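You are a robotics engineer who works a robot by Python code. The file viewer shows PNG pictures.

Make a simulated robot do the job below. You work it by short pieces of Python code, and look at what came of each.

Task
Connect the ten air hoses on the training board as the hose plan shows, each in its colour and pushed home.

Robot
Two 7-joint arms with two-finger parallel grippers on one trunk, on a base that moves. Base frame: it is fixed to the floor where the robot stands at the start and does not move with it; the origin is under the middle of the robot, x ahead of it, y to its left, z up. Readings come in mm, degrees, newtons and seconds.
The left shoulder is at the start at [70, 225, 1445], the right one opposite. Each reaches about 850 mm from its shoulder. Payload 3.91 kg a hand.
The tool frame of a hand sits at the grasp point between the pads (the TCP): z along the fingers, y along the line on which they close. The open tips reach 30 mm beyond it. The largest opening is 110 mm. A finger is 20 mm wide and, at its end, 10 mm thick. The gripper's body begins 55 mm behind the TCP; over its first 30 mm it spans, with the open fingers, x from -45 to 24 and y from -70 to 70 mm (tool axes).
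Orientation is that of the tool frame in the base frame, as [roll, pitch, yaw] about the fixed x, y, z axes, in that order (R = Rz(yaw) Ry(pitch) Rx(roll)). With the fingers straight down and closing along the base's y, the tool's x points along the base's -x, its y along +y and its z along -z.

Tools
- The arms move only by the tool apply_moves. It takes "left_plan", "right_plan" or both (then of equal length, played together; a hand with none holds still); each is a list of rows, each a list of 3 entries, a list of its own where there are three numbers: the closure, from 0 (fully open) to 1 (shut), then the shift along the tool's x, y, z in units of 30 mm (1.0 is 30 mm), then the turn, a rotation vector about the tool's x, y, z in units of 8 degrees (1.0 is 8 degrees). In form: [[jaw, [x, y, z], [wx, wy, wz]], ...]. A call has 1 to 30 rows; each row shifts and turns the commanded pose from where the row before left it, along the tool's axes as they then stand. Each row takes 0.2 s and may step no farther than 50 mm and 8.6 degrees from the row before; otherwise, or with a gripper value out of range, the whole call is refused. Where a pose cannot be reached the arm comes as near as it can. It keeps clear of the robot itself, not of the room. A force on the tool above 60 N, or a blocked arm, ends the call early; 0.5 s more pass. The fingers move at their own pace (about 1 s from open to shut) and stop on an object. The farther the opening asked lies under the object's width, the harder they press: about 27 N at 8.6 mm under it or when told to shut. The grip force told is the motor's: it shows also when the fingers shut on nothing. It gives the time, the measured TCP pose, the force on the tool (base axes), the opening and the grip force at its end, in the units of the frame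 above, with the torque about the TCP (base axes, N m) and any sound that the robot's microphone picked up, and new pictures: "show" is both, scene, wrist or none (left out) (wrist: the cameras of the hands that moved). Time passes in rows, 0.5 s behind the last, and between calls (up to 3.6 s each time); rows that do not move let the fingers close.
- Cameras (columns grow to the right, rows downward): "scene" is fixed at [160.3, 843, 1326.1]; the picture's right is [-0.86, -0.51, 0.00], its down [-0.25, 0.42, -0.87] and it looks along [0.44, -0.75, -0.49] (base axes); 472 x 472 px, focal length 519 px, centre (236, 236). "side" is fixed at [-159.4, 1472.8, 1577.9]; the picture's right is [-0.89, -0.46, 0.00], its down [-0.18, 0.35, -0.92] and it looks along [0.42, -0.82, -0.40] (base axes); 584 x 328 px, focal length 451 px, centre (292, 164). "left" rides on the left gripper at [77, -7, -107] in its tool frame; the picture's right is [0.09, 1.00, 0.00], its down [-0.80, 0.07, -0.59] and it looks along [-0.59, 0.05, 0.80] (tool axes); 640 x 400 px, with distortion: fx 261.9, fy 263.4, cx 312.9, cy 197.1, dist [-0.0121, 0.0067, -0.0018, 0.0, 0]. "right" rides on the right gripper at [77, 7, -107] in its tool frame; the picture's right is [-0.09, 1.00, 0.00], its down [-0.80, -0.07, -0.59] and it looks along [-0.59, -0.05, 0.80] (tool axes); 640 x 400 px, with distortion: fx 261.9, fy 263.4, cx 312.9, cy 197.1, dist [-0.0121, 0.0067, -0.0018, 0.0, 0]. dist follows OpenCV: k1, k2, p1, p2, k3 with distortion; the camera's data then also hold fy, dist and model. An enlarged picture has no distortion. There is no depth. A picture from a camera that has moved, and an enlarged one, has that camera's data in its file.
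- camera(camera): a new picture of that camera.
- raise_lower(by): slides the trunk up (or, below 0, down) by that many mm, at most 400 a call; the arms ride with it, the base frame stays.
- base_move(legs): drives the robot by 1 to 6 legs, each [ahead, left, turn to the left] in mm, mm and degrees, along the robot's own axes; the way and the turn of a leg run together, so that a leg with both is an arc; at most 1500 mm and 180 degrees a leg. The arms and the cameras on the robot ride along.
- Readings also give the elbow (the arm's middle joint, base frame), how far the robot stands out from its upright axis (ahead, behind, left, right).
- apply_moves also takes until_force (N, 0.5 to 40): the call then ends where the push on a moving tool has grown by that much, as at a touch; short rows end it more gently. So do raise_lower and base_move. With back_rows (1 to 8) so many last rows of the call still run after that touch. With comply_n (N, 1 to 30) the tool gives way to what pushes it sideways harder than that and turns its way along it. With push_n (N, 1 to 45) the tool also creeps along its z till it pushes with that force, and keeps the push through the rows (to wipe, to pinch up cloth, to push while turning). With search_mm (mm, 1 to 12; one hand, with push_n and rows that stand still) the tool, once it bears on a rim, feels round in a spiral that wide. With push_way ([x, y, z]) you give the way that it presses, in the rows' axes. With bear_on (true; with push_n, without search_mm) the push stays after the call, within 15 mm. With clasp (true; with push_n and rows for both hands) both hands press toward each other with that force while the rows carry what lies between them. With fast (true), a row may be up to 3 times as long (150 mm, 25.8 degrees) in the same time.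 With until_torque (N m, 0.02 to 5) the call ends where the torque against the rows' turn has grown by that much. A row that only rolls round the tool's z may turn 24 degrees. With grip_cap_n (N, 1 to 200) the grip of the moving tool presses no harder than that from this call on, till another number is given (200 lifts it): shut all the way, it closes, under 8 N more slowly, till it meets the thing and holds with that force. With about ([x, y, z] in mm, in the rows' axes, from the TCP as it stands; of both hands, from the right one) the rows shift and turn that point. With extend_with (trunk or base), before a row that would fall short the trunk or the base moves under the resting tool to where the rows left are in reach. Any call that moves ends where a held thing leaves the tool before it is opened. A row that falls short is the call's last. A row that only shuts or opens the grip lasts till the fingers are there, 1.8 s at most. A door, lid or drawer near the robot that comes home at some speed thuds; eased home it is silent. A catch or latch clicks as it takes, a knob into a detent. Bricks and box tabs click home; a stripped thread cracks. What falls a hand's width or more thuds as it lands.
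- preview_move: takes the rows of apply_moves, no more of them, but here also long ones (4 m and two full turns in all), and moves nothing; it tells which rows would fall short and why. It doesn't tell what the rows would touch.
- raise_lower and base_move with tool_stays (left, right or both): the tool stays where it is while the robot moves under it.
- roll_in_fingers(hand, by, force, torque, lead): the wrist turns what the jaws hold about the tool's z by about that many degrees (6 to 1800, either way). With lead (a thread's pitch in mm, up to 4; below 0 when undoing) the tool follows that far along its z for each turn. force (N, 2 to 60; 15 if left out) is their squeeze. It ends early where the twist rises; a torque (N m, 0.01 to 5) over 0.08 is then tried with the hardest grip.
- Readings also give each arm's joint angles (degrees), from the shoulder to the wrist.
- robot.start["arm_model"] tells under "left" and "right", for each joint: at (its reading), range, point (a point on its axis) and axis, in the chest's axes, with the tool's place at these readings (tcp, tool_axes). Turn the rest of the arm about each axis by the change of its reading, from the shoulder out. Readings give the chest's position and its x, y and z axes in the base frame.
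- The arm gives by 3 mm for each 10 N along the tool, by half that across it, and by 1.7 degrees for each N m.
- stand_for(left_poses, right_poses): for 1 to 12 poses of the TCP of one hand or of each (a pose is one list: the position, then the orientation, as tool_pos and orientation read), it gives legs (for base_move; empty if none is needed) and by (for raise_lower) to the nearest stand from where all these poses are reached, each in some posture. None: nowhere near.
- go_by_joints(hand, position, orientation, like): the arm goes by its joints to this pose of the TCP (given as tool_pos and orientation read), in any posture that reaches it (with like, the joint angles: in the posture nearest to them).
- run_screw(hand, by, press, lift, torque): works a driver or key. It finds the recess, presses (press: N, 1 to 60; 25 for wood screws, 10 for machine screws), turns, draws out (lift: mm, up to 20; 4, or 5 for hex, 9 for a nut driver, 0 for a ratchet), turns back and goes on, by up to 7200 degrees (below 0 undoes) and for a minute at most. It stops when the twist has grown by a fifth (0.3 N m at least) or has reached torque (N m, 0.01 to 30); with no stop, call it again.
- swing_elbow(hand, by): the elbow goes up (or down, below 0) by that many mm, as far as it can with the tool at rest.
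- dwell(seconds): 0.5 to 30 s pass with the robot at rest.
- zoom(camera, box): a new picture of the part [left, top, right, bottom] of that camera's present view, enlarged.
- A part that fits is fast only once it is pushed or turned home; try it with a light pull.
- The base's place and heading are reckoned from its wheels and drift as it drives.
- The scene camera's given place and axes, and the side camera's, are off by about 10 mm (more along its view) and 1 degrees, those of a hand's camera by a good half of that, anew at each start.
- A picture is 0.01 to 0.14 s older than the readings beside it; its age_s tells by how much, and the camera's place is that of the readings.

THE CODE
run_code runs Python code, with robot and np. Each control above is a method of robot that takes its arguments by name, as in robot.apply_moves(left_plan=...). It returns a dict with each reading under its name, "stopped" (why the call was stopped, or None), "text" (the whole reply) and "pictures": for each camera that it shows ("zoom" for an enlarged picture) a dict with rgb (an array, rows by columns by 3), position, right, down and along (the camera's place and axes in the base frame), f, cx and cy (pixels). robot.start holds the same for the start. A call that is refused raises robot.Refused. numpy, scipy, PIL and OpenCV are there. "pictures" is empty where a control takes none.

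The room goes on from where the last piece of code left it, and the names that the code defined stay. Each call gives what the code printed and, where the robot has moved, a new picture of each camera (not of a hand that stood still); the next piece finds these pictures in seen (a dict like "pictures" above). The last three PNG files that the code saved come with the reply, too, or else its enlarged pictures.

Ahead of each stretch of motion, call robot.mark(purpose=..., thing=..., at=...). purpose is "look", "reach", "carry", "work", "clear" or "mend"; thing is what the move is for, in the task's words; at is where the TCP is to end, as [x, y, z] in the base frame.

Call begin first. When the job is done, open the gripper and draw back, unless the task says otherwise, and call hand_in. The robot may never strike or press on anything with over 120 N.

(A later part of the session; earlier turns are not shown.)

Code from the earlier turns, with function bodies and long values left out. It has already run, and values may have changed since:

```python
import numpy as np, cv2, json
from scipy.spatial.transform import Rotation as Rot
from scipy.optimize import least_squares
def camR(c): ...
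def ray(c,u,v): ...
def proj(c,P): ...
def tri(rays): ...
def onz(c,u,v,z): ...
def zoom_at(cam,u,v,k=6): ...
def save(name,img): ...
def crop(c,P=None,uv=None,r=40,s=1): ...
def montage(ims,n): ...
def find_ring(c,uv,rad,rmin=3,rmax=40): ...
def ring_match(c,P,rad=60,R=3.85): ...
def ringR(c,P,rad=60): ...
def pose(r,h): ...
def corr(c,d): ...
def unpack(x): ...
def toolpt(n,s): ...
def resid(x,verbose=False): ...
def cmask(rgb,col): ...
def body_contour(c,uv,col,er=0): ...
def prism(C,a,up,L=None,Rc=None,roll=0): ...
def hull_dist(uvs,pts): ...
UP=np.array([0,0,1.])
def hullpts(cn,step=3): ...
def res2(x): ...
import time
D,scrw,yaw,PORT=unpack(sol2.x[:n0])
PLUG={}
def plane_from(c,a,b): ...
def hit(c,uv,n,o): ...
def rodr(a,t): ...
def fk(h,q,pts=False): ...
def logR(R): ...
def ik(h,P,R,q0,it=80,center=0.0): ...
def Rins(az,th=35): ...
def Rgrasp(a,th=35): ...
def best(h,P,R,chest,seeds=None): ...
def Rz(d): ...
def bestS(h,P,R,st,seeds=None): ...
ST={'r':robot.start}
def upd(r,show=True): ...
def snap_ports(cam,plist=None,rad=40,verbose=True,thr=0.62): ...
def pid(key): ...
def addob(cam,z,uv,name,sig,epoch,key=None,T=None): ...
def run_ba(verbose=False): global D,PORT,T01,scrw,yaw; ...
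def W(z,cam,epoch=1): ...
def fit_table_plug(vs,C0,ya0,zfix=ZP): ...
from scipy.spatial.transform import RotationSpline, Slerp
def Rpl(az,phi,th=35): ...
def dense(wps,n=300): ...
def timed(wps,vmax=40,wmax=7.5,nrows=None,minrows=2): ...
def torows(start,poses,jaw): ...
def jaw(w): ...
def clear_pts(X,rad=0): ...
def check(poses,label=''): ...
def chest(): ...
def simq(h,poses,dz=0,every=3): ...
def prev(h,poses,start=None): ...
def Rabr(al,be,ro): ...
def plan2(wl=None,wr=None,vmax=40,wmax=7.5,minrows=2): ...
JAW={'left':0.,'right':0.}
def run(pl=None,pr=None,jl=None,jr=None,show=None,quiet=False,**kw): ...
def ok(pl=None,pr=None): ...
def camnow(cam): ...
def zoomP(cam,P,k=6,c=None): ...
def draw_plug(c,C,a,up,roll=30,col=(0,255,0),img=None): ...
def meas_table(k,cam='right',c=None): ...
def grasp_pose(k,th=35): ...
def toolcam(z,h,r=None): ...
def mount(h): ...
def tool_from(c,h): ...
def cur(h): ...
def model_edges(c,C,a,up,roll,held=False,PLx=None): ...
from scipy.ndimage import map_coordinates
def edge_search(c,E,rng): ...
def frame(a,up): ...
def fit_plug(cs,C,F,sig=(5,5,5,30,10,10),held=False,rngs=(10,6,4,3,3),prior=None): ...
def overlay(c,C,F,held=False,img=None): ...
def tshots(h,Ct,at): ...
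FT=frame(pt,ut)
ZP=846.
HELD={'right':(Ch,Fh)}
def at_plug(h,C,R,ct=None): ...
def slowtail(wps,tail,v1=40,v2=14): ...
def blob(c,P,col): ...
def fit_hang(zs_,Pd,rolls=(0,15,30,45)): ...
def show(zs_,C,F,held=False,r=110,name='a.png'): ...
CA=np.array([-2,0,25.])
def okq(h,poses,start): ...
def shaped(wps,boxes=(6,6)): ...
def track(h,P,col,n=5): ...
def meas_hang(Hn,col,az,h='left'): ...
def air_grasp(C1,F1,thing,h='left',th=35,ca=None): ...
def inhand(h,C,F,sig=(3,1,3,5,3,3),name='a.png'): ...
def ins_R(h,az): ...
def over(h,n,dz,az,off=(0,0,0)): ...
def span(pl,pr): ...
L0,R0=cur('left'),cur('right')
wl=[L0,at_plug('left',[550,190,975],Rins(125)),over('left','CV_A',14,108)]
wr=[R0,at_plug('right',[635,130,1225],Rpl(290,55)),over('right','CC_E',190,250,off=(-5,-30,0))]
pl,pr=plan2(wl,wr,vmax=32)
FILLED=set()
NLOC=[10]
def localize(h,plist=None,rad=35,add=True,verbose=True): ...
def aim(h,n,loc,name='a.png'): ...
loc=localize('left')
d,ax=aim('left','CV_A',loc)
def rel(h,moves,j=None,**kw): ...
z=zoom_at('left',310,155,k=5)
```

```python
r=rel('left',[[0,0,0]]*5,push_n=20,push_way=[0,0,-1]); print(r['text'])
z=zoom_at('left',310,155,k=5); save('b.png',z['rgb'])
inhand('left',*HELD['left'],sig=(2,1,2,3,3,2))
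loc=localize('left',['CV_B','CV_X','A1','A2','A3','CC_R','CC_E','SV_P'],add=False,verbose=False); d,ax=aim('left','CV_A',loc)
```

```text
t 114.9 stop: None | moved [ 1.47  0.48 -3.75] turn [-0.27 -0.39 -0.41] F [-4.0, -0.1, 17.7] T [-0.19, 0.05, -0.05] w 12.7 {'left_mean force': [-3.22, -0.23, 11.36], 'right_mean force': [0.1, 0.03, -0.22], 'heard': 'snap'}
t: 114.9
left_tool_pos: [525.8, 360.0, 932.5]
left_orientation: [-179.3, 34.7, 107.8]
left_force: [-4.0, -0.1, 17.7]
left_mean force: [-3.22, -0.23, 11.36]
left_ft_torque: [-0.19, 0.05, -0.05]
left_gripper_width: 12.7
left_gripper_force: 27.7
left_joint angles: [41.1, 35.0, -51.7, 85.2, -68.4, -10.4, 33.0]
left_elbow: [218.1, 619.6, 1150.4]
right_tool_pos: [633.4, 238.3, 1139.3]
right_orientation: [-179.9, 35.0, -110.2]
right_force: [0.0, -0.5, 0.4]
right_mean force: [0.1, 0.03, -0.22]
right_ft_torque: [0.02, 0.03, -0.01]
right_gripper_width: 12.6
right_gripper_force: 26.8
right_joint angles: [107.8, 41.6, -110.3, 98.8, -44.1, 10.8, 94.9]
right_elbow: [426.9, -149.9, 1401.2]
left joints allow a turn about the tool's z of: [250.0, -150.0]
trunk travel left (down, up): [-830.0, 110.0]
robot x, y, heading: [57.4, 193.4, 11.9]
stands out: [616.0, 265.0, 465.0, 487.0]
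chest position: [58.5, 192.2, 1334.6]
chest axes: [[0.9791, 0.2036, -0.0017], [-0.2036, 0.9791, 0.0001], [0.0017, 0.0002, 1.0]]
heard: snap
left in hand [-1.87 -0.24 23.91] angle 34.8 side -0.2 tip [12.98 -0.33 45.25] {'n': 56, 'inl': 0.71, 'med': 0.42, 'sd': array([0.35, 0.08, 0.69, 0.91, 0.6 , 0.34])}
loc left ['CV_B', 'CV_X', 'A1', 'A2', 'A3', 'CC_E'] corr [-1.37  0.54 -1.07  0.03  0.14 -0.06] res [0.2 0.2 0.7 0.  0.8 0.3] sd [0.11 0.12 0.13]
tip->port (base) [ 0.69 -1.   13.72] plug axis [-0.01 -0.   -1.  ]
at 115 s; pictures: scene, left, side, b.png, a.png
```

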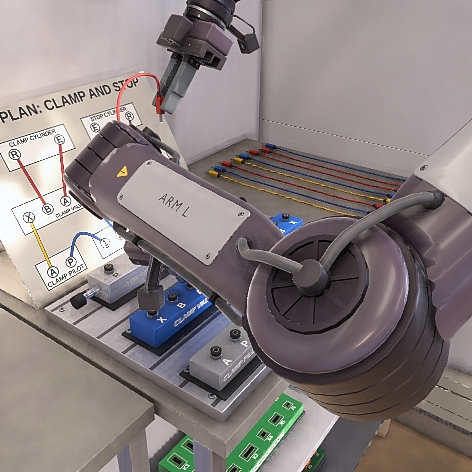

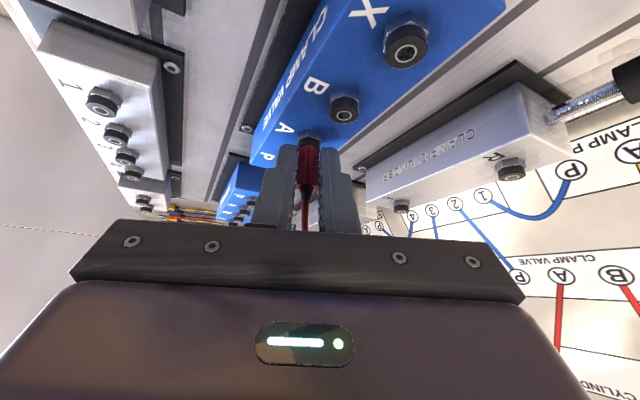

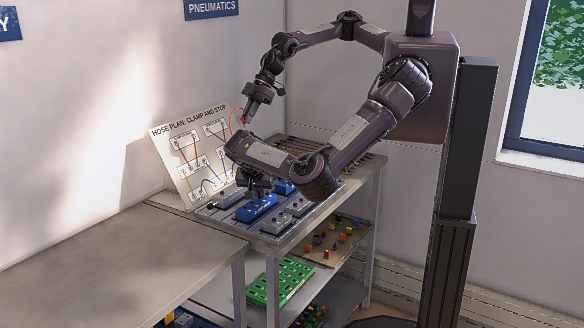

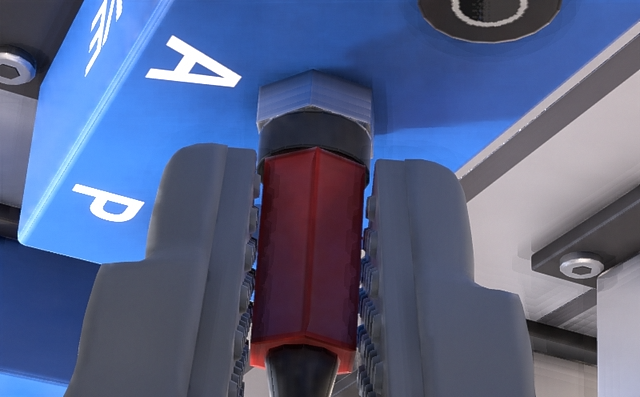

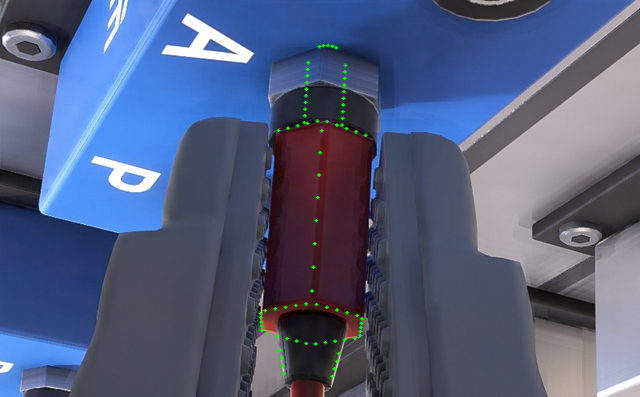

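```python
r=rel('left',[[0,0,0.7]]*2+[[0,0,0]]*2)
```

```text
t 115.8 stop: None | moved [-0.58  0.56 -1.27] turn [-0.09  0.2   0.04] F [-4.5, -0.3, 16.2] T [-0.15, 0.04, -0.05] w 12.7 {'left_mean force': [-4.72, 0.04, 16.04], 'right_mean force': [-0.43, -0.09, 0.24]}
at 116 s; pictures: scene, side
```

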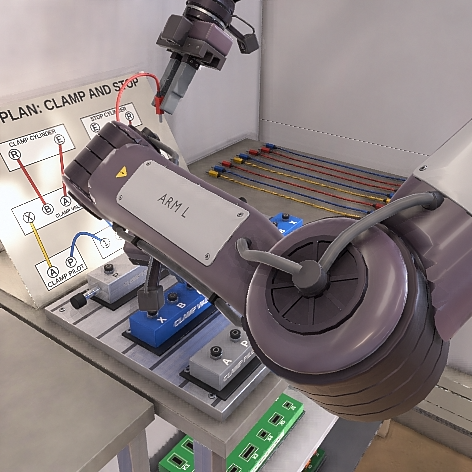

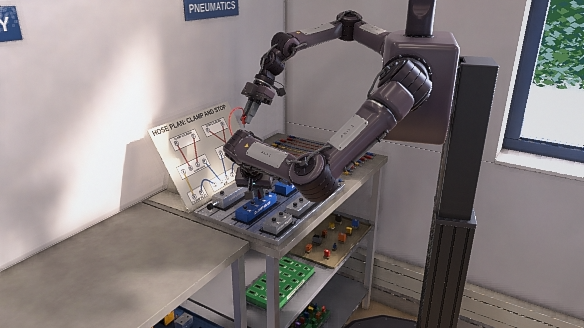

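```python
r=rel('left',[[0.3,0,2.5]]*2+[[0,0,0]]*2)
z=zoom_at('left',310,155,k=5); save('b.png',z['rgb'])
```

```text
t 116.7 stop: None | moved [0.49 0.27 0.77] turn [0.22 0.1  0.13] F [-1.9, -1.7, 4.9] T [-0.09, 0.03, 0.0] w 12.7 {'left_mean force': [-2.46, -1.47, 6.19], 'right_mean force': [-0.05, 0.43, 0.07]}
at 117 s; pictures: scene, side, b.png
```

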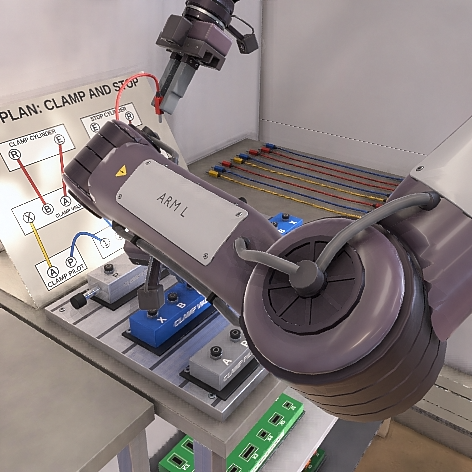

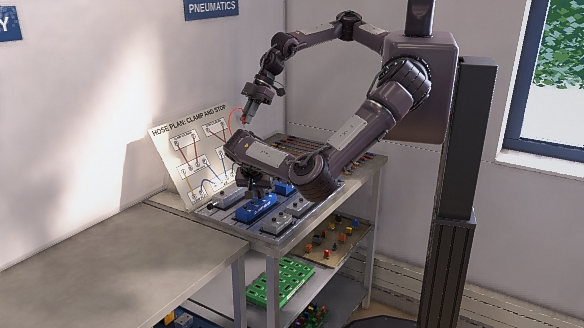

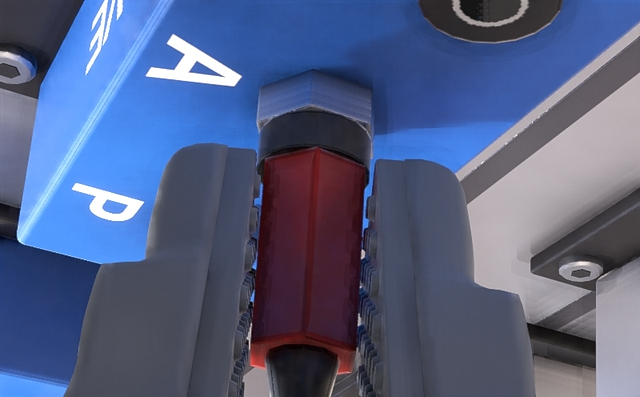

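```python
r=rel('left',[[0.2,0,2.25]]*2+[[0,0,0]]*2)
z=zoom_at('left',310,155,k=5); save('b.png',z['rgb'])
```

```text
t 117.6 stop: None | moved [-0.72 -1.86  1.39] turn [ 0.19  0.3  -0.14] F [-1.7, -2.5, -2.3] T [-0.06, 0.02, -0.06] w 12.7 {'left_mean force': [-1.54, -2.76, -1.63], 'right_mean force': [0.06, -0.35, -0.51]}
at 118 s; pictures: scene, side, b.png
```

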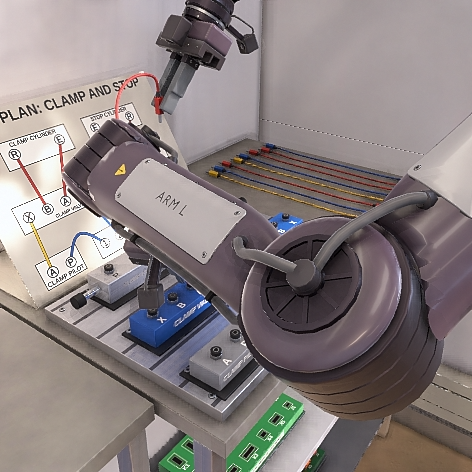

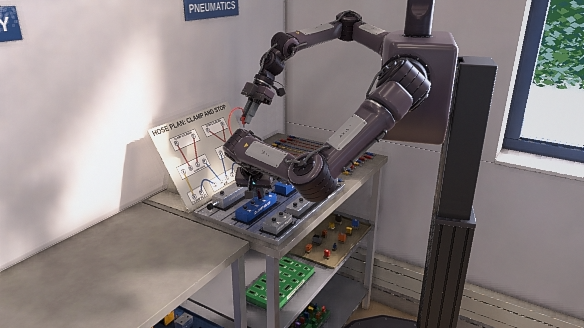

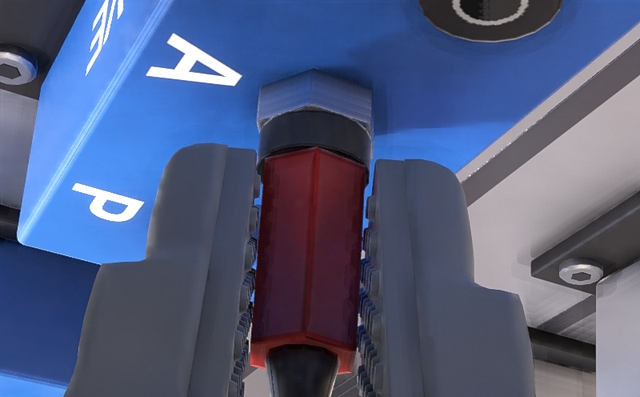

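```python
FILLED.add('CV_A')
def cur(h):
    p,R=tool_from(robot.camera(camera=h)['pictures'][h],h); p2,R2=pose(ST['r'],h)
    return (p+p2)/2,Rot.from_matrix(np.array([R,R2])).mean().as_matrix()
L0,R0=cur('left'),cur('right')
wl=[L0,(L0[0]-L0[1][:,2]*45,L0[1]),(np.array([490,420,1030.]),Rins(118))]
wr=[R0,over('right','CC_E',14,250)]
pl,pr=plan2(wl,wr,vmax=26); pl=[L0]+pl; pr=[R0]+pr; check(pl,'L'); check(pr,'R')
if ok(pl,pr):
    robot.mark(purpose='carry',thing='red air hose to clamp cylinder E',at=list(pr[-1][0]))
    run(pl,pr,jl=[jaw(26)]*4+[jaw(40)]*(len(pl)-4),show='both')
```

```text
L 10 rows; clearance {'table': (63, 0), 'board': (47, 0), 'blocks': (14, 0), 'plan': (199, 0), 'wallR': (742, 0), 'wallB': (352, 0)}
R 10 rows; clearance {'table': (94, 9), 'board': (78, 9), 'blocks': (39, 9), 'plan': (112, 9), 'wallR': (498, 0), 'wallB': (231, 5)}
t 121.3 stopped: None
  left [489.0, 421.4, 1031.4] [179.8, 34.7, 118.2] F [-0.2, -0.3, -0.2] w 39.6 gf 0.0 q [40.8, 53.4, -43.7, 109.0, -71.4, -6.1, 54.8] elb [163.0, 680.2, 1199.5]
  right [637.4, 268.3, 963.7] [180.0, 34.7, -110.1] F [0.1, -0.5, 0.1] w 12.6 gf 27.7 q [88.0, 31.4, -116.6, 85.5, -27.3, 2.3, 87.2] elb [458.3, -99.0, 1316.9]
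  chest [61.6, 195.3, 1334.0] base [57.5, 193.4, 11.9] {"left joints allow a turn about the tool's z of": [230.0, -120.0], "right joints allow a turn about the tool's z of": [160.0, -280.0]}
at 121 s; pictures: scene, right, left, side
```

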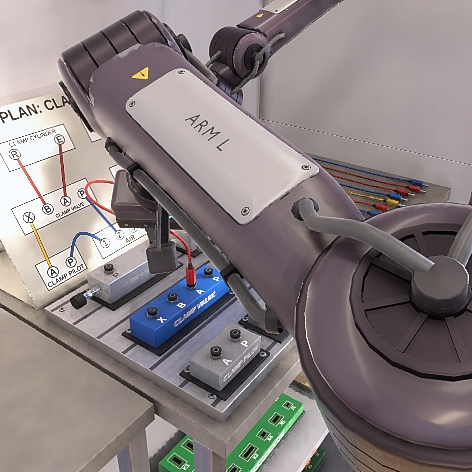

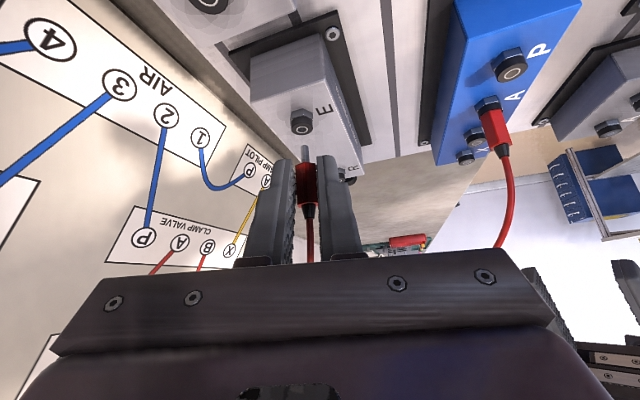

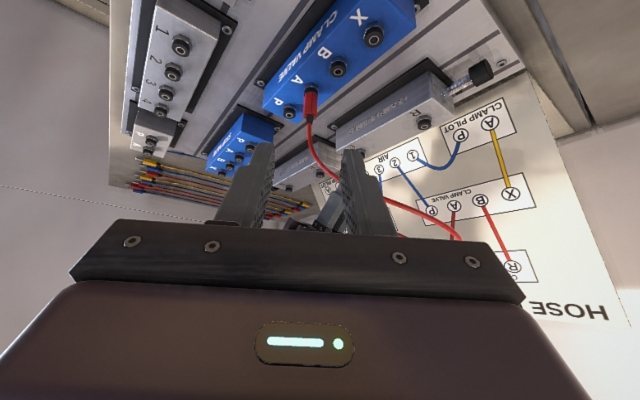

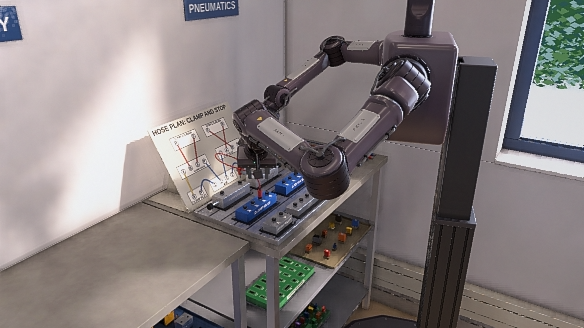

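```python
inhand('right',*HELD['right'],sig=(1,1,1,3,1.5,2))
loc=localize('right'); d,ax=aim('right','CC_E',loc)
z=zoom_at('right',305,145,k=4); save('b.png',z['rgb'])
```

```text
right in hand [-6.81  0.04 26.34] angle 35.3 side -0.2 tip [ 8.23 -0.03 47.55] {'n': 81, 'inl': 0.9, 'med': 0.27, 'sd': array([0.24, 0.06, 0.55, 0.93, 0.52, 0.15])}
right CC_E [-2.8 20.3] 0.73 | right CC_R [-2.8 13.4] 0.42 | right CV_P [-3.3 21.8] 0.82 | right CV_B [-2.4 14.1] 0.71 | right CV_X [-2.5 11.7] 0.65 | right CP_A [-3.1 11.2] 0.65 | 
loc right ['CC_E', 'CV_P', 'CV_B', 'CV_X', 'CP_A'] corr [-0.8  -0.85 -1.7   0.19  0.15  0.02] res [0.  0.3 0.3 0.4 0.4] sd [0.15 0.25 0.22]
tip->port (base) [  1.47   1.5  -12.94] plug axis [-0.   -0.01 -1.  ]
at 121 s; pictures: a.png, b.png
```

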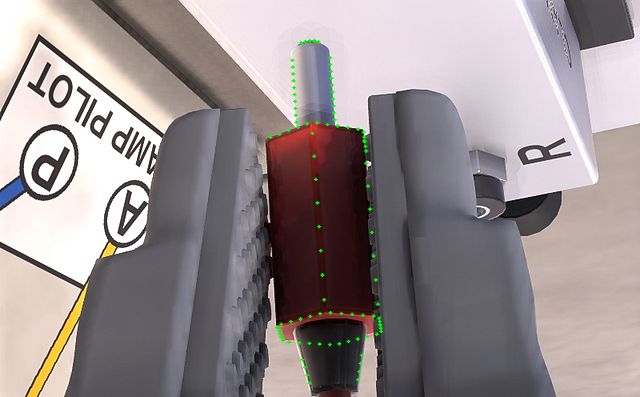

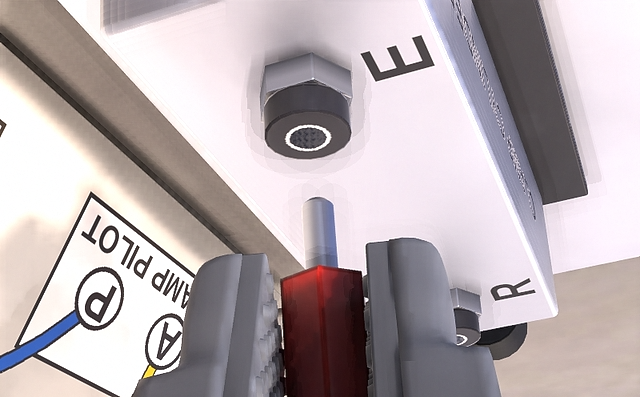

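```python
def descend(h,n,d,thing):
    p0,R=cur(h); tot=-d[2]
    robot.mark(purpose='work',thing=thing,at=list(p0+d+[0,0,-14]))
    k=max(2,int(np.ceil((tot-2)/5)))
    mv=[[d[0]*(i<2)/2 if k>2 else d[0]*(i==0),d[1]*(i<2)/2 if k>2 else d[1]*(i==0),-(tot-2)/k] for i in range(k)]+[[0,0,-4]]*4
    r=rel(h,mv,until_force=6); dep=p0[2]-cur(h)[0][2]-tot; print('depth ~%.1f'%dep); return dep
def press(h,n_=20):
    r=rel(h,[[0,0,0]]*5,push_n=n_,push_way=[0,0,-1]); return r
def tug(h):
    F=np.array(ST['r'][h+'_force']); up=(F[2]+5)/1.75
    r=rel(h,[[0,0,up/3]]*3+[[0,0,0]]*2); return r
def snapshot(h,name=None):
    z=zoom_at(h,310 if h=='left' else 306,160,k=5)['rgb'][:,140:500]
    if name: save(name,z)
    return z
dep=descend('right','CC_E',d,'red air hose into clamp cylinder E'); ims=[snapshot('right')]
if dep>6:
    r=press('right'); ims.append(snapshot('right'))
    if r.get('heard'): tug('right'); ims.append(snapshot('right'))
save('a.png',montage(ims,len(ims)))
```

```text
t 123.4 stop: stopped in row 7 (right hand): the force on the tool changed by as much as was asked; the commanded pose now lies on the row's line, as far along as the tool got | moved [  1.8    2.19 -22.04] turn [ 0.46 -0.12  0.05] F [0.6, 2.2, -0.6] T [0.13, -0.04, 0.0] w 12.6 {'stopped in row 7 (right hand)': "the force on the tool changed by as much as was asked; the commanded pose now lies on the row's line, as far along as the tool got"}
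depth ~9.1
t 124.6 stop: None | moved [ 0.09  0.02 -5.12] turn [ 0.28 -0.18  0.03] F [-1.8, -2.9, 15.3] T [0.24, -0.05, 0.03] w 12.6 {'left_mean force': [-0.03, -0.11, -0.12], 'right_mean force': [-1.12, -0.6, 10.8], 'heard': 'snap'}
t 125.7 stop: None | moved [-0.03 -0.26  0.08] turn [-0.68  0.32 -0.02] F [0.1, 0.5, -2.5] T [0.04, -0.06, -0.01] w 12.6 {'left_mean force': [0.17, 0.16, -0.15], 'right_mean force': [-0.34, 0.3, -1.29]}
at 126 s; pictures: scene, right, side, a.png
```

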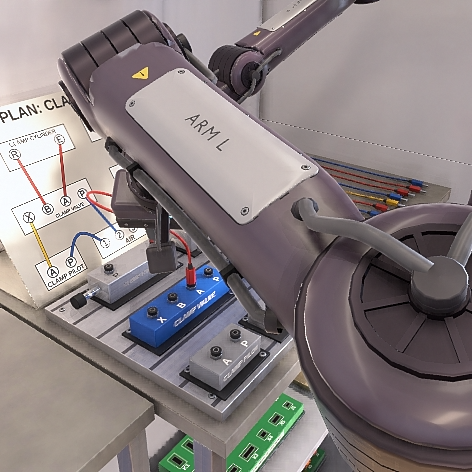

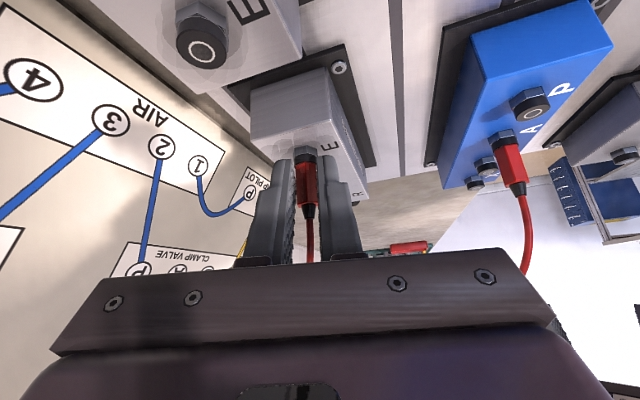

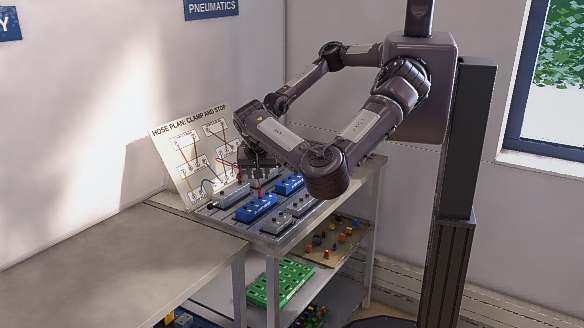

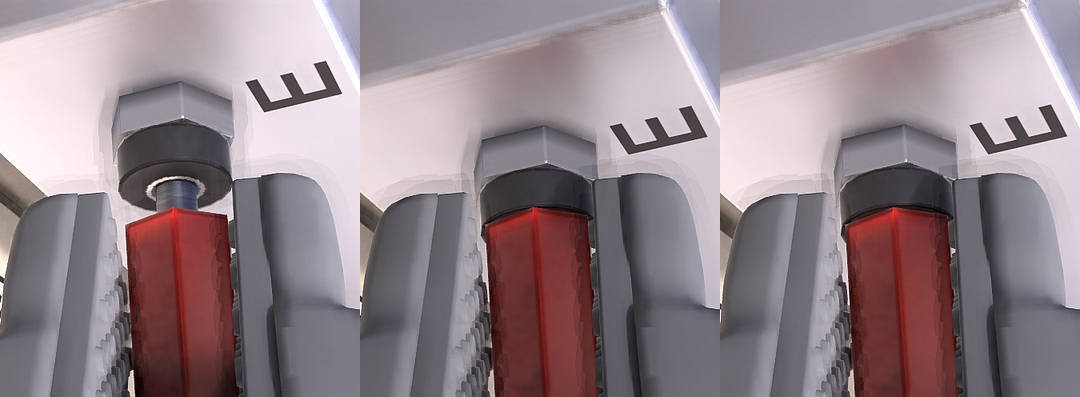

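```python
FILLED.add('CC_E')
def grasp_pose(k,th=35):
    C,ya=PLUG[k]; C=np.r_[C[:2],ZP]; a=np.array([np.cos(ya),np.sin(ya),0])*(1 if k[1]=='f' else -1); R=Rgrasp(a,th)
    p=np.array([np.sin(np.radians(th)),0,np.cos(np.radians(th))]); u=np.array([p[2],0,-p[0]])
    return C-R@(np.array([-10,0,30.])-1.0*p+4.3*u),R
L0,R0=cur('left'),cur('right')
Pg,Rg=grasp_pose((5,'f'))
wr=[R0,(R0[0]-R0[1][:,2]*45,R0[1]),(np.array([650,60,1030.]),Rpl(290,55)),(Pg+[-22,0,50],Rg)]
WAIT=(np.array([505,135,1015.]),Rins(135))
wl=[L0,(np.array([470,300,1065.]),Rins(128)),WAIT]
pl,pr=plan2(wl,wr); pl=[L0]+pl; pr=[R0]+pr; check(pl,'L'); check(pr,'R')
if ok(pl,pr):
    robot.mark(purpose='reach',thing='second red air hose',at=list(Pg))
    run(pl,pr,jr=jaw(26),show='both')
```

```text
L 23 rows; clearance {'table': (146, 22), 'board': (130, 22), 'blocks': (96, 22), 'plan': (239, 22), 'wallR': (496, 22), 'wallB': (370, 22)}
R 23 rows; clearance {'table': (53, 22), 'board': (52, 0), 'blocks': (13, 0), 'plan': (98, 0), 'wallR': (187, 22), 'wallB': (101, 22)}
t 131.8 stopped: None
  left [504.9, 133.3, 1015.9] [179.9, 35.2, 134.8] F [0.4, -0.5, 0.5] w 39.6 gf 0.0 q [56.0, 12.3, -74.1, 99.7, -61.2, -42.2, 93.3] elb [314.6, 523.6, 1172.1]
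  right [761.2, -184.9, 918.0] [179.9, -54.9, -5.0] F [1.0, 0.0, 0.9] w 26.5 gf 0.1 q [75.4, 64.1, -124.2, 74.5, 6.6, -22.2, -66.5] elb [359.2, -240.6, 1286.2]
  chest [61.9, 190.3, 1333.5] base [57.5, 193.4, 11.9] {"left joints allow a turn about the tool's z of": [310.0, -120.0], "right joints allow a turn about the tool's z of": [360.0, -110.0]}
at 132 s; pictures: scene, right, left, side
```

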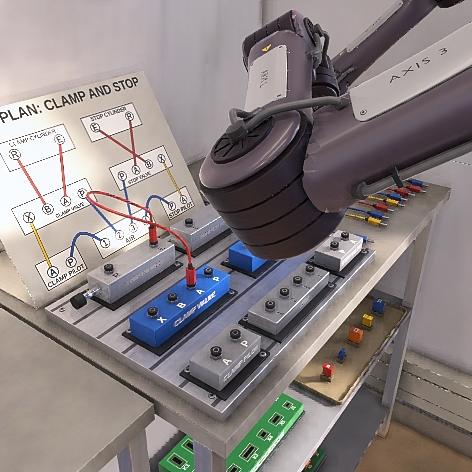

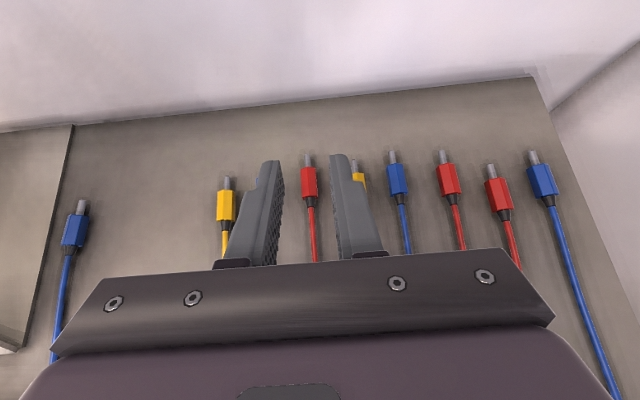

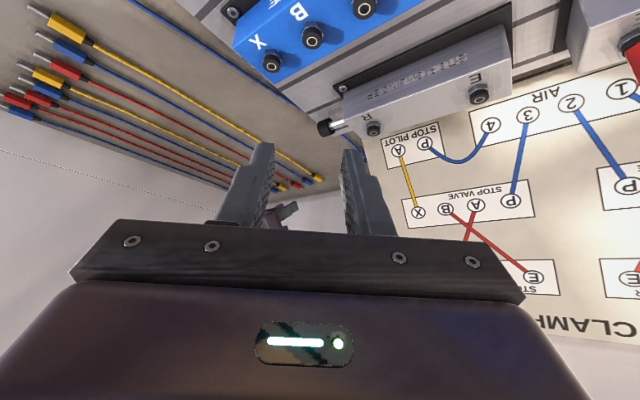

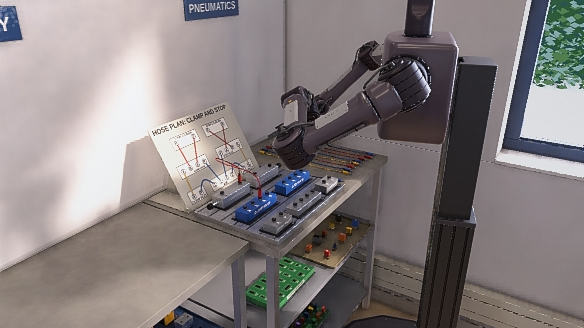

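```python
from scipy.optimize import minimize
NS=24; LH=365.
def ptrans(t,u):
    for i in range(len(t)-1):
        b=np.cross(t[i],t[i+1]); c=t[i]@t[i+1]; u=u*c+np.cross(b,u)+b*(b@u)/(1+c)
    return u
class Rod:
    def __init__(s,Lg=70,gj=0.77): s.Lg=Lg; s.gj=gj; s.t=None; s.tw=0.
    def copy(s):
        r=Rod(s.Lg,s.gj); r.t=s.t.copy(); r.tw=s.tw; r.X=s.X.copy(); return r
    def solve(s,A,B,it=300):
        (Ca,Fa),(Cb,Fb)=A,B; xa=Ca-20*Fa[:,0]; xb=Cb-20*Fb[:,0]; ta=-Fa[:,0]; tb=Fb[:,0]; ds=LH/NS
        if s.t is None:
            u=np.linspace(0,1,NS)[:,None]; t=ta*np.exp(-u*8)+(xb-xa)/LH*(1-np.exp(-u*8)); s.t=t/np.linalg.norm(t,axis=1)[:,None]
        wb=np.ones(NS+1); wb[0]=wb[-1]=2; wz=(NS-np.arange(NS)-0.5)*ds*ds/s.Lg**3; tw0=s.tw; last=[0]
        def f(v):
            v=v.reshape(-1,3); nv=np.linalg.norm(v,axis=1)[:,None]; t=v/nv; T=np.r_[[ta],t,[tb]]
            c=np.clip((T[:-1]*T[1:]).sum(1),-0.99,1); E=(wb*2*(1-c)/(1+c)).sum()/ds; dc=-4*wb/(1+c)**2/ds
            g=dc[:-1,None]*T[:-2]+dc[1:,None]*T[2:]
            u=ptrans(T,Fa[:,2]); th=np.arctan2(np.cross(u,Fb[:,2])@tb,u@Fb[:,2]); th=tw0+(th-tw0+np.pi)%(2*np.pi)-np.pi; last[0]=th
            kb=2*np.cross(T[:-1],T[1:])/(1+c)[:,None]; E+=s.gj*th*th/2/LH; g+=s.gj*th/LH*(kb[:-1]+kb[1:])/2
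            E+=(wz*t[:,2]).sum(); g[:,2]+=wz
            e=xa+ds*t.sum(0)-xb; k=3e-3; E+=k*e@e/2; g+=k*e*ds
            g=(g-t*(g*t).sum(1)[:,None])/nv; return E*100,g.ravel()*100
        r=minimize(f,s.t.ravel(),jac=True,method='L-BFGS-B',options=dict(maxiter=it,ftol=1e-11,gtol=1e-5,maxcor=30)); f(r.x)
        v=r.x.reshape(-1,3); s.t=v/np.linalg.norm(v,axis=1)[:,None]; s.tw=last[0]; s.X=xa+np.r_[[[0,0,0]],np.cumsum(s.t*ds,0)]; return s.X
def plugw(h,ps,held=None):
    Ch,Fh=held or HELD[h]; return (ps[0]+ps[1]@Ch,ps[1]@Fh)
def seated(n,az): return (PORT[n]+[0,0,12],frame(-UP,Rz(az)@[1,0,0]))
def follow(rod,wr,wl,n=8):
    """wr, wl: lists of plug poses (C,F) for the right and left ends"""
    out=[]
    for w in(wr,wl):
        if len(w)==1: out.append([w[0]]*n)
        else:
            Pd,Rd=dense(w,n); out.append(list(zip(Pd,Rd.as_matrix())))
    for A,B in zip(*out): rod.solve(A,B)
    return rod
def pf(C,az,phi): return (np.array(C,float),Rpl(az,phi)@FT)
def hist1(Lg,gj):
    rod=Rod(Lg,gj)
    follow(rod,[pf([633,-2,1294],-35,15),pf([635,130,1225],290,55),pf(PORT['CC_E']+[-5,-30,216],250,90)],[pf([581,36,936],143,90),pf([550,190,975],125,90),pf(PORT['CV_A']+[0,0,12],108,90)],8)
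    follow(rod,[pf(PORT['CC_E']+[-5,-30,216],250,90),seated('CC_E',250)],[seated('CV_A',108)],6); return rod
t0=time.time(); zs=W(robot.zoom(camera='scene',box=[60,150,230,320])['pictures']['zoom'],'scene'); zd=W(robot.zoom(camera='side',box=[190,140,300,210])['pictures']['zoom'],'side')
ims=[zs['rgb'].copy(),zd['rgb'].copy()]
for Lg,col in((60,(0,255,0)),(75,(0,255,255)),(90,(255,0,255))):
    rod=hist1(Lg,0.77); print(Lg,'twist',np.degrees(rod.tw).round(0),'mid',rod.X[NS//2],'zmax',rod.X[:,2].max(),time.time()-t0)
    for im,z in zip(ims,(zs,zd)): cv2.polylines(im,[proj(z,rod.X).astype(np.int32)],False,col,1,cv2.LINE_AA)
save('a.png',ims[0]); save('b.png',ims[1])
```

```text
60 twist 25.0 mid [658.53 380.29 878.31] zmax 961.4295024824982 8.370903730392456
75 twist 75.0 mid [663.76 411.57 952.87] zmax 981.253684414663 12.950528860092163
90 twist 118.0 mid [ 597.27  339.63 1078.59] zmax 1078.5942123387485 19.502331733703613
at 132 s; pictures: a.png, b.png
```

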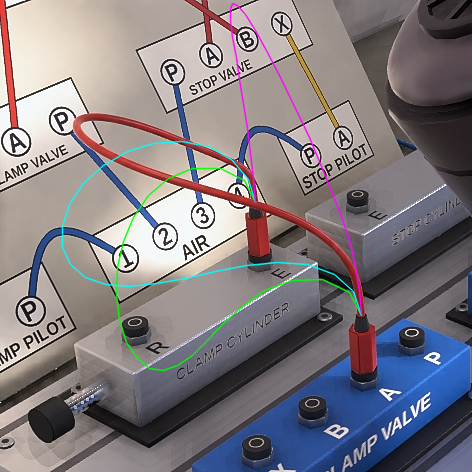

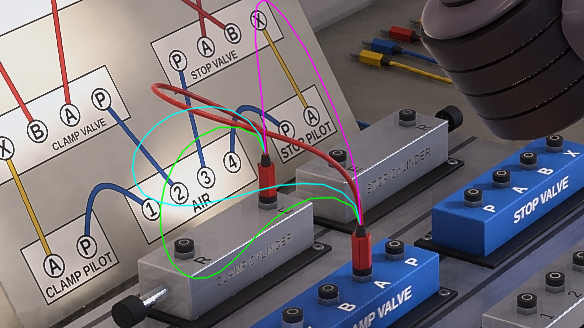

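```python
from scipy.ndimage import distance_transform_edt
base=hist1(75,0.77)
dts=[distance_transform_edt(~cmask(z['rgb'],'red')) for z in(zs,zd)]
bestr=None
for gj in(0.2,0.45,0.77,1.1):
    r_=base.copy(); r_.gj=gj; s=''
    for Lg in(76,78,80,82,84,86):
        r_.Lg=Lg; r_.solve(seated('CC_E',250),seated('CV_A',108),600)
        e=np.mean([np.minimum(map_coordinates(dt,proj(z,r_.X).T[::-1],order=1,mode='nearest'),30).mean() for dt,z in zip(dts,(zs,zd))]); s+=' %d:%.1f'%(Lg,e)
        if bestr is None or e<bestr[0]: bestr=(e,r_.copy())
    print(gj,s)
rod=bestr[1]; print(rod.Lg,rod.gj,np.degrees(rod.tw)); print(rod.X[::3].round(0))
ims=[zs['rgb'].copy(),zd['rgb'].copy()]
for im,z in zip(ims,(zs,zd)): cv2.polylines(im,[proj(z,rod.X).astype(np.int32)],False,(0,255,0),1,cv2.LINE_AA)
save('a.png',ims[0])
c=camnow('right'); res={k:meas_table((k,'f'),c=c) for k in(1,3,5,8,9,10)}
save('b.png',res[5][2])
```

```text
0.2  76:15.8 78:14.3 80:12.4 82:7.9 84:9.1 86:16.0
0.45  76:15.9 78:14.5 80:13.3 82:9.9 84:8.7 86:14.1
0.77  76:15.9 78:14.9 80:13.9 82:12.4 84:8.7 86:12.6
1.1  76:16.0 78:15.1 80:14.3 82:13.7 84:10.8 86:11.0
82 0.2 117.64433276432977
[[ 645.  288.  938.]
 [ 656.  300.  980.]
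 [ 671.  334. 1006.]
 [ 668.  377. 1017.]
 [ 638.  411. 1018.]
 [ 594.  416. 1011.]
 [ 557.  394.  998.]
 [ 536.  362.  973.]
 [ 529.  346.  932.]]
(1, 'f') was [795.68   8.08 845.3 ] 0.5 now [794.59   6.73 845.3 ] -7.7 rms 1.67
(3, 'f') was [ 793.97 -116.57  845.3 ] -5.2 now [ 792.74 -118.33  845.3 ] -5.0 rms 0.86
(5, 'f') was [ 799.97 -186.33  845.3 ] -5.3 now [ 799.4  -186.64  845.3 ] -4.8 rms 0.66
(8, 'f') was [ 784.67 -291.59  845.3 ] -5.4 now [ 781.87 -293.05  845.3 ] -6.4 rms 1.33
(9, 'f') was [ 766.46 -324.07  845.3 ] -5.4 now [ 763.54 -325.31  845.3 ] -6.6 rms 1.46
(10, 'f') was [ 771.27 -359.18  845.3 ] -4.2 now [ 768.02 -360.18  845.3 ] -6.8 rms 1.72
at 132 s; pictures: a.png, b.png
```

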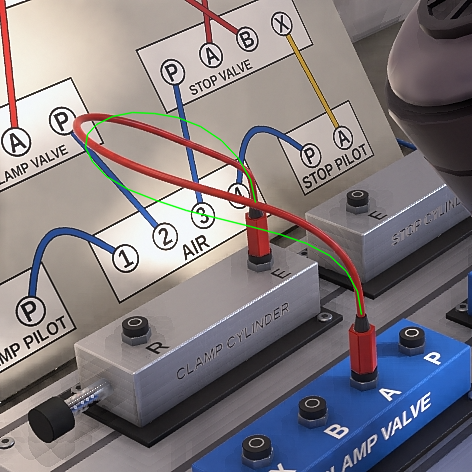

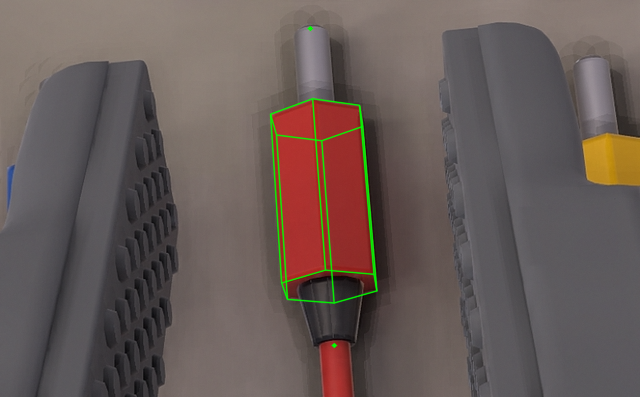

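```python
RODS={'R1':rod}
for k in(3,5): PLUG[k,'f']=res[k][:2]
def table_grasp(k,thing,th=35):
    Pg,Rg=grasp_pose(k,th); st=cur('right'); pc,_=tool_from(robot.camera(camera='right')['pictures']['right'],'right')
    Pg=Pg+np.r_[(st[0]-pc)[:2],0]
    pr=timed([st,(Pg+(st[0]-Pg)*[0.15,0.15,0.42],Rg),(Pg,Rg)],vmax=17); pr=pr+[pr[-1]]; check(pr)
    if not ok(pr=pr): return
    robot.mark(purpose='reach',thing=thing,at=list(Pg))
    run(pr=pr,jr=[jaw(24)]*(len(pr)-1)+[1.0])
    p=np.array([np.sin(np.radians(th)),0,np.cos(np.radians(th))]); u=np.array([p[2],0,-p[0]])
    Ch,Fh=inhand('right',np.array([-10,0,30.])-1.0*p+4.8*u,frame(p,u),sig=(3,1,1.5,5,1.5,3)); p,R=cur('right'); print('world',p+R@Ch)
table_grasp((5,'f'),'second red air hose, first plug')
```

```text
7 rows; clearance {'table': (3, 6), 'board': (137, 5), 'blocks': (196, 0), 'plan': (155, 6), 'wallR': (187, 0), 'wallB': (79, 4)}
t 134.1 stopped: None
  left [504.9, 133.4, 1015.9] [179.9, 35.2, 134.8] F [0.0, -1.1, 0.5] w 39.6 gf 0.1 q [56.0, 12.3, -74.1, 99.7, -61.2, -42.2, 93.3] elb [314.6, 523.6, 1172.1]
  right [781.4, -186.3, 867.2] [-179.9, -54.9, -4.8] F [0.6, 0.4, 0.1] w 12.8 gf 27.2 q [66.2, 53.6, -122.8, 57.9, 10.1, -17.3, -61.4] elb [384.1, -208.7, 1246.0]
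  chest [62.1, 190.5, 1333.5] base [57.5, 193.4, 11.9] {"right joints allow a turn about the tool's z of": [360.0, -120.0]}
right in hand [-6.61  0.2  26.4 ] angle 33.8 side 0.7 tip [ 7.86  0.52 48.  ] {'n': 69, 'inl': 0.83, 'med': 0.48, 'sd': array([0.32, 0.1 , 0.69, 0.84, 0.65, 0.19])}
world [ 799.79 -187.64  846.92]
at 134 s; pictures: scene, right, side, a.png
```

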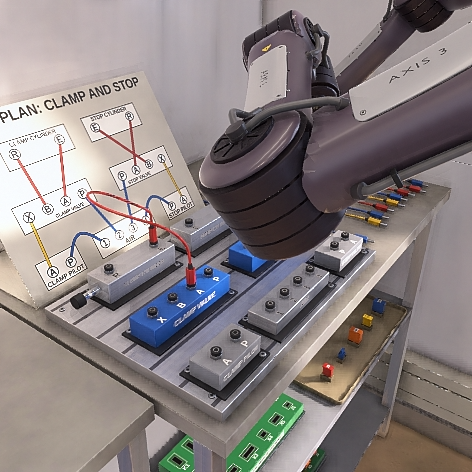

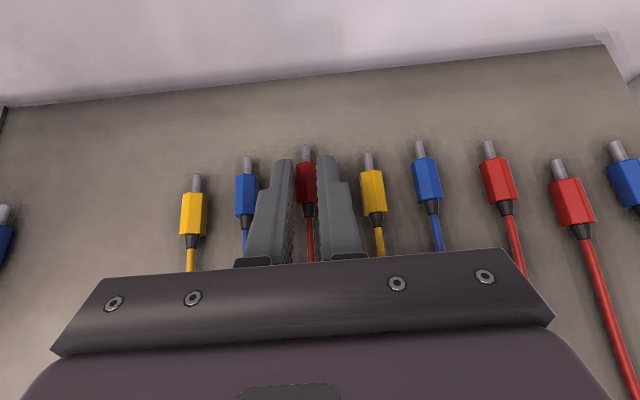

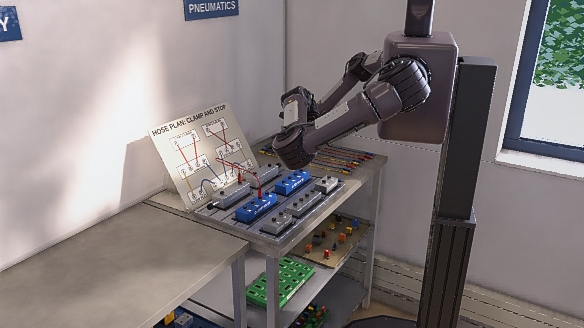

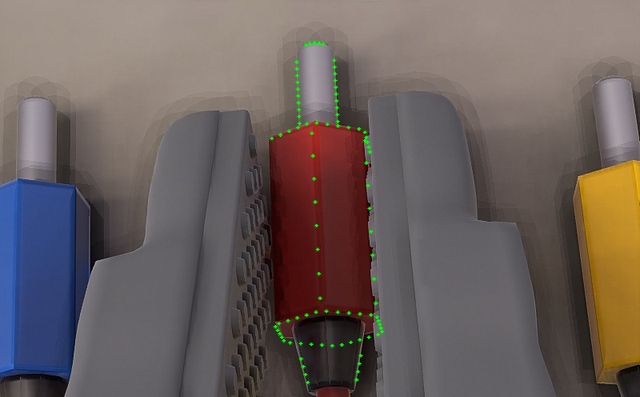

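```python
def lane(k):
    Cf,Cn=PLUG[k,'f'][0],PLUG[k,'n'][0]; a=(Cf-Cn)*[1,1,0]; a/=np.linalg.norm(a)
    return lambda x,z:np.array([x,Cf[1]+(x-Cf[0])*a[1]/a[0],z])
def lift_A(k,thing,zA=1135):
    ln=lane(k); st=cur('right'); C=st[0]+st[1]@HELD['right'][0]; az0=np.degrees(PLUG[k,'f'][1]); x0=min(C[0],800)
    wr=[st,at_plug('right',ln(C[0]-4,880),st[1]),at_plug('right',ln(x0-5,1030),Rpl(az0,3)),at_plug('right',ln(x0-22,zA)+[0,-3,0],Rpl(az0-5,8)),at_plug('right',ln(700,zA+22)+[0,-20,0],Rpl(-24,13)),at_plug('right',ln(635,zA+30)+[0,-35,0],Rpl(-35,15))]
    pr=timed(wr,vmax=32); check(pr)
    if ok(pr=pr):
        robot.mark(purpose='carry',thing=thing,at=list(pr[-1][0])); run(pr=pr,show='both')
lift_A(5,'second red air hose')
save('a.png',robot.camera(camera='left')['pictures']['left']['rgb'])
```

```text
16 rows; clearance {'table': (15, 0), 'board': (140, 0), 'blocks': (197, 0), 'plan': (155, 0), 'wallR': (176, 15), 'wallB': (81, 0)}
t 138.1 stopped: None
  left [504.6, 133.4, 1015.9] [179.9, 35.2, 134.8] F [-0.1, -0.6, 0.0] w 39.6 gf 0.0 q [56.0, 12.4, -74.6, 99.4, -60.4, -42.0, 92.9] elb [313.8, 521.9, 1173.8]
  right [625.8, -199.9, 1189.8] [179.9, -40.1, -35.4] F [0.0, -0.1, -0.8] w 12.8 gf 27.0 q [148.4, 81.3, -138.9, 112.8, -84.5, -28.3, -17.2] elb [273.6, -293.7, 1381.9]
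  chest [60.4, 190.5, 1336.9] base [57.5, 193.4, 11.9] {"right joints allow a turn about the tool's z of": [190.0, -150.0]}
at 140 s; pictures: scene, right, side, a.png
```

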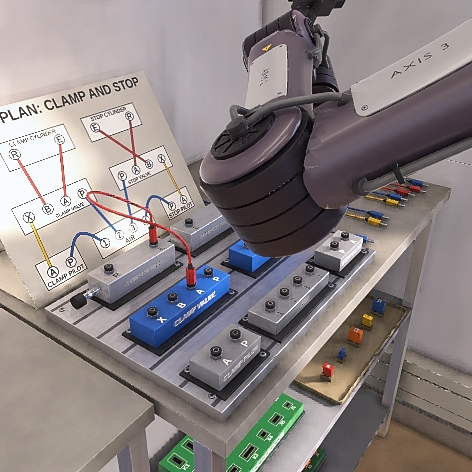

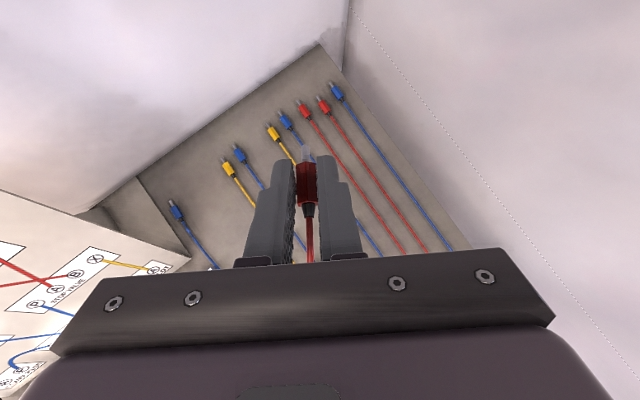

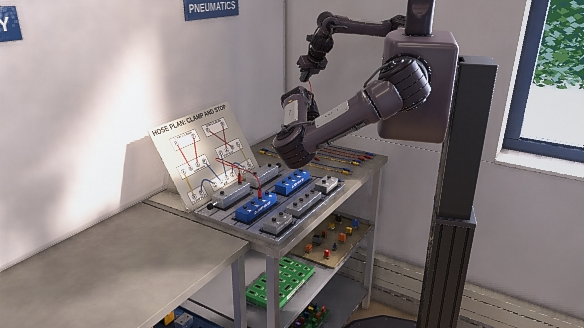

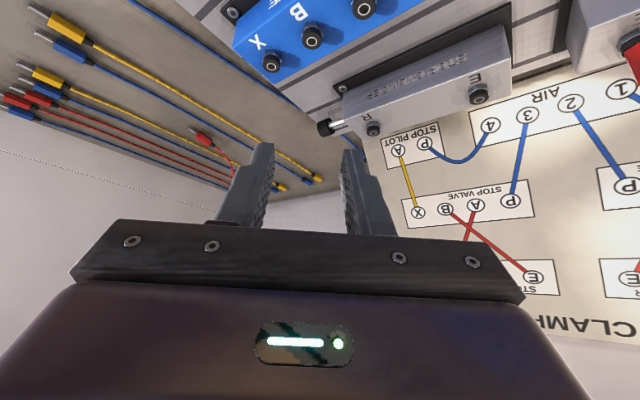

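```python
def find_on_table(P,col,cam='left',k=4):
    z=zoomP(cam,P,k=k); b=blob(z,P,col); Pn=onz(z,*b,848); im=z['rgb'].copy(); cv2.circle(im,tuple(int(v) for v in b),3,(0,255,0),1); save('a.png',im); print('plug at',Pn); return Pn
Pn=find_on_table(onz(camnow('left'),203,140,848),'red')
```

```text
plug at [ 548.5  -157.75  848.  ]
at 140 s; pictures: a.png
```

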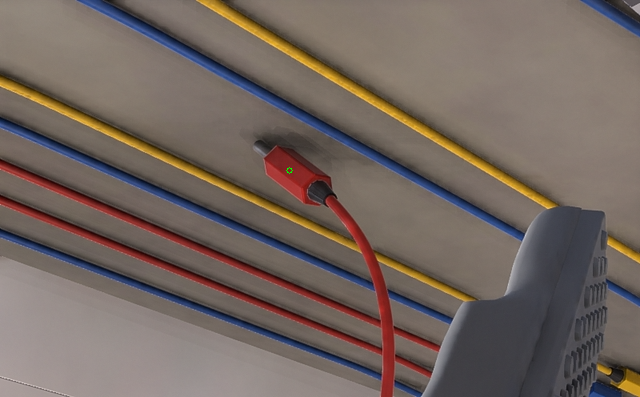

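```python
def lift_B(tipxy,thing,Hn=np.array([580,35,935.]),azh=-35,back=50):
    st=cur('right'); Ch=HELD['right'][0]; C0=st[0]+st[1]@Ch; R=Rpl(azh,15); offs=Rz(azh)@[65,0,0]
    A=np.r_[tipxy,0]+offs; B=Hn+offs+[0,0,359]; dist=np.linalg.norm((B-A)[:2])
    v=np.convolve(np.ones(6),np.ones(6 if dist<250 else 12)); u=np.cumsum(v)/v.sum()
    n1=4; s=np.array([0.15,0.5,0.85,1.0]); pts=[np.r_[C0[:2]+(A[:2]-C0[:2])*k,C0[2]+(1207-C0[2])*(i+1)/n1] for i,k in enumerate(s)]
    pts+=[np.r_[A[:2],z] for z in(1217,1227,1238)]
    zz=np.interp(np.arange(len(u))+1,[0,1,3,5,7],np.array([0,0.2,0.6,0.9,1])*(B[2]-1238)+1238)
    pts+=[np.r_[A[:2]+(B-A)[:2]*k,z] for k,z in zip(u,zz)]
    sl=Slerp([0,1],Rot.from_matrix(np.array([st[1],R])))
    pr=[at_plug('right',p,sl(min(1,(i+1)/n1)).as_matrix()) for i,p in enumerate(pts)]
    L0=cur('left'); az=180+azh; Rl=Rins(az); pl=timed([L0,(Hn+Rz(az)@[back,0,0]-Rl@CA,Rl)],nrows=9); pl=[L0]*(len(pr)-len(pl))+pl
    check(pr,'R'); check(pl,'L')
    if ok(pl,pr):
        robot.mark(purpose='carry',thing=thing,at=list(pr[-1][0])); run(pl,pr,show='both')
Hn=np.array([580,35,935.])
lift_B([532,-161],'second red air hose')
z,b,amp=track('left',Hn,'red'); save('a.png',z['rgb'])
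```

```text
R 18 rows; clearance {'table': (332, 0), 'board': (379, 0), 'blocks': (370, 0), 'plan': (291, 17), 'wallR': (179, 0), 'wallB': (238, 0)}
L 18 rows; clearance {'table': (85, 17), 'board': (69, 17), 'blocks': (36, 17), 'plan': (186, 17), 'wallR': (431, 17), 'wallB': (352, 17)}
PREVIEW: right hand would fall short: row 1, 2, 3, 4, 5, 6, 7 (row 1: joint 3, 5 at its end (1 is at the shoulder); short by 6.0 mm and 0.0 degrees; another posture of the arm reaches the last pose; with extend_with the robot looks for a place from which the rows are in reach)
track (mm) [[0.0, -0.0], [0.0, -0.0], [0.0, 0.0], [0.0, 0.0], [-0.0, 0.0]]
at 140 s; pictures: scene, side, a.png
```

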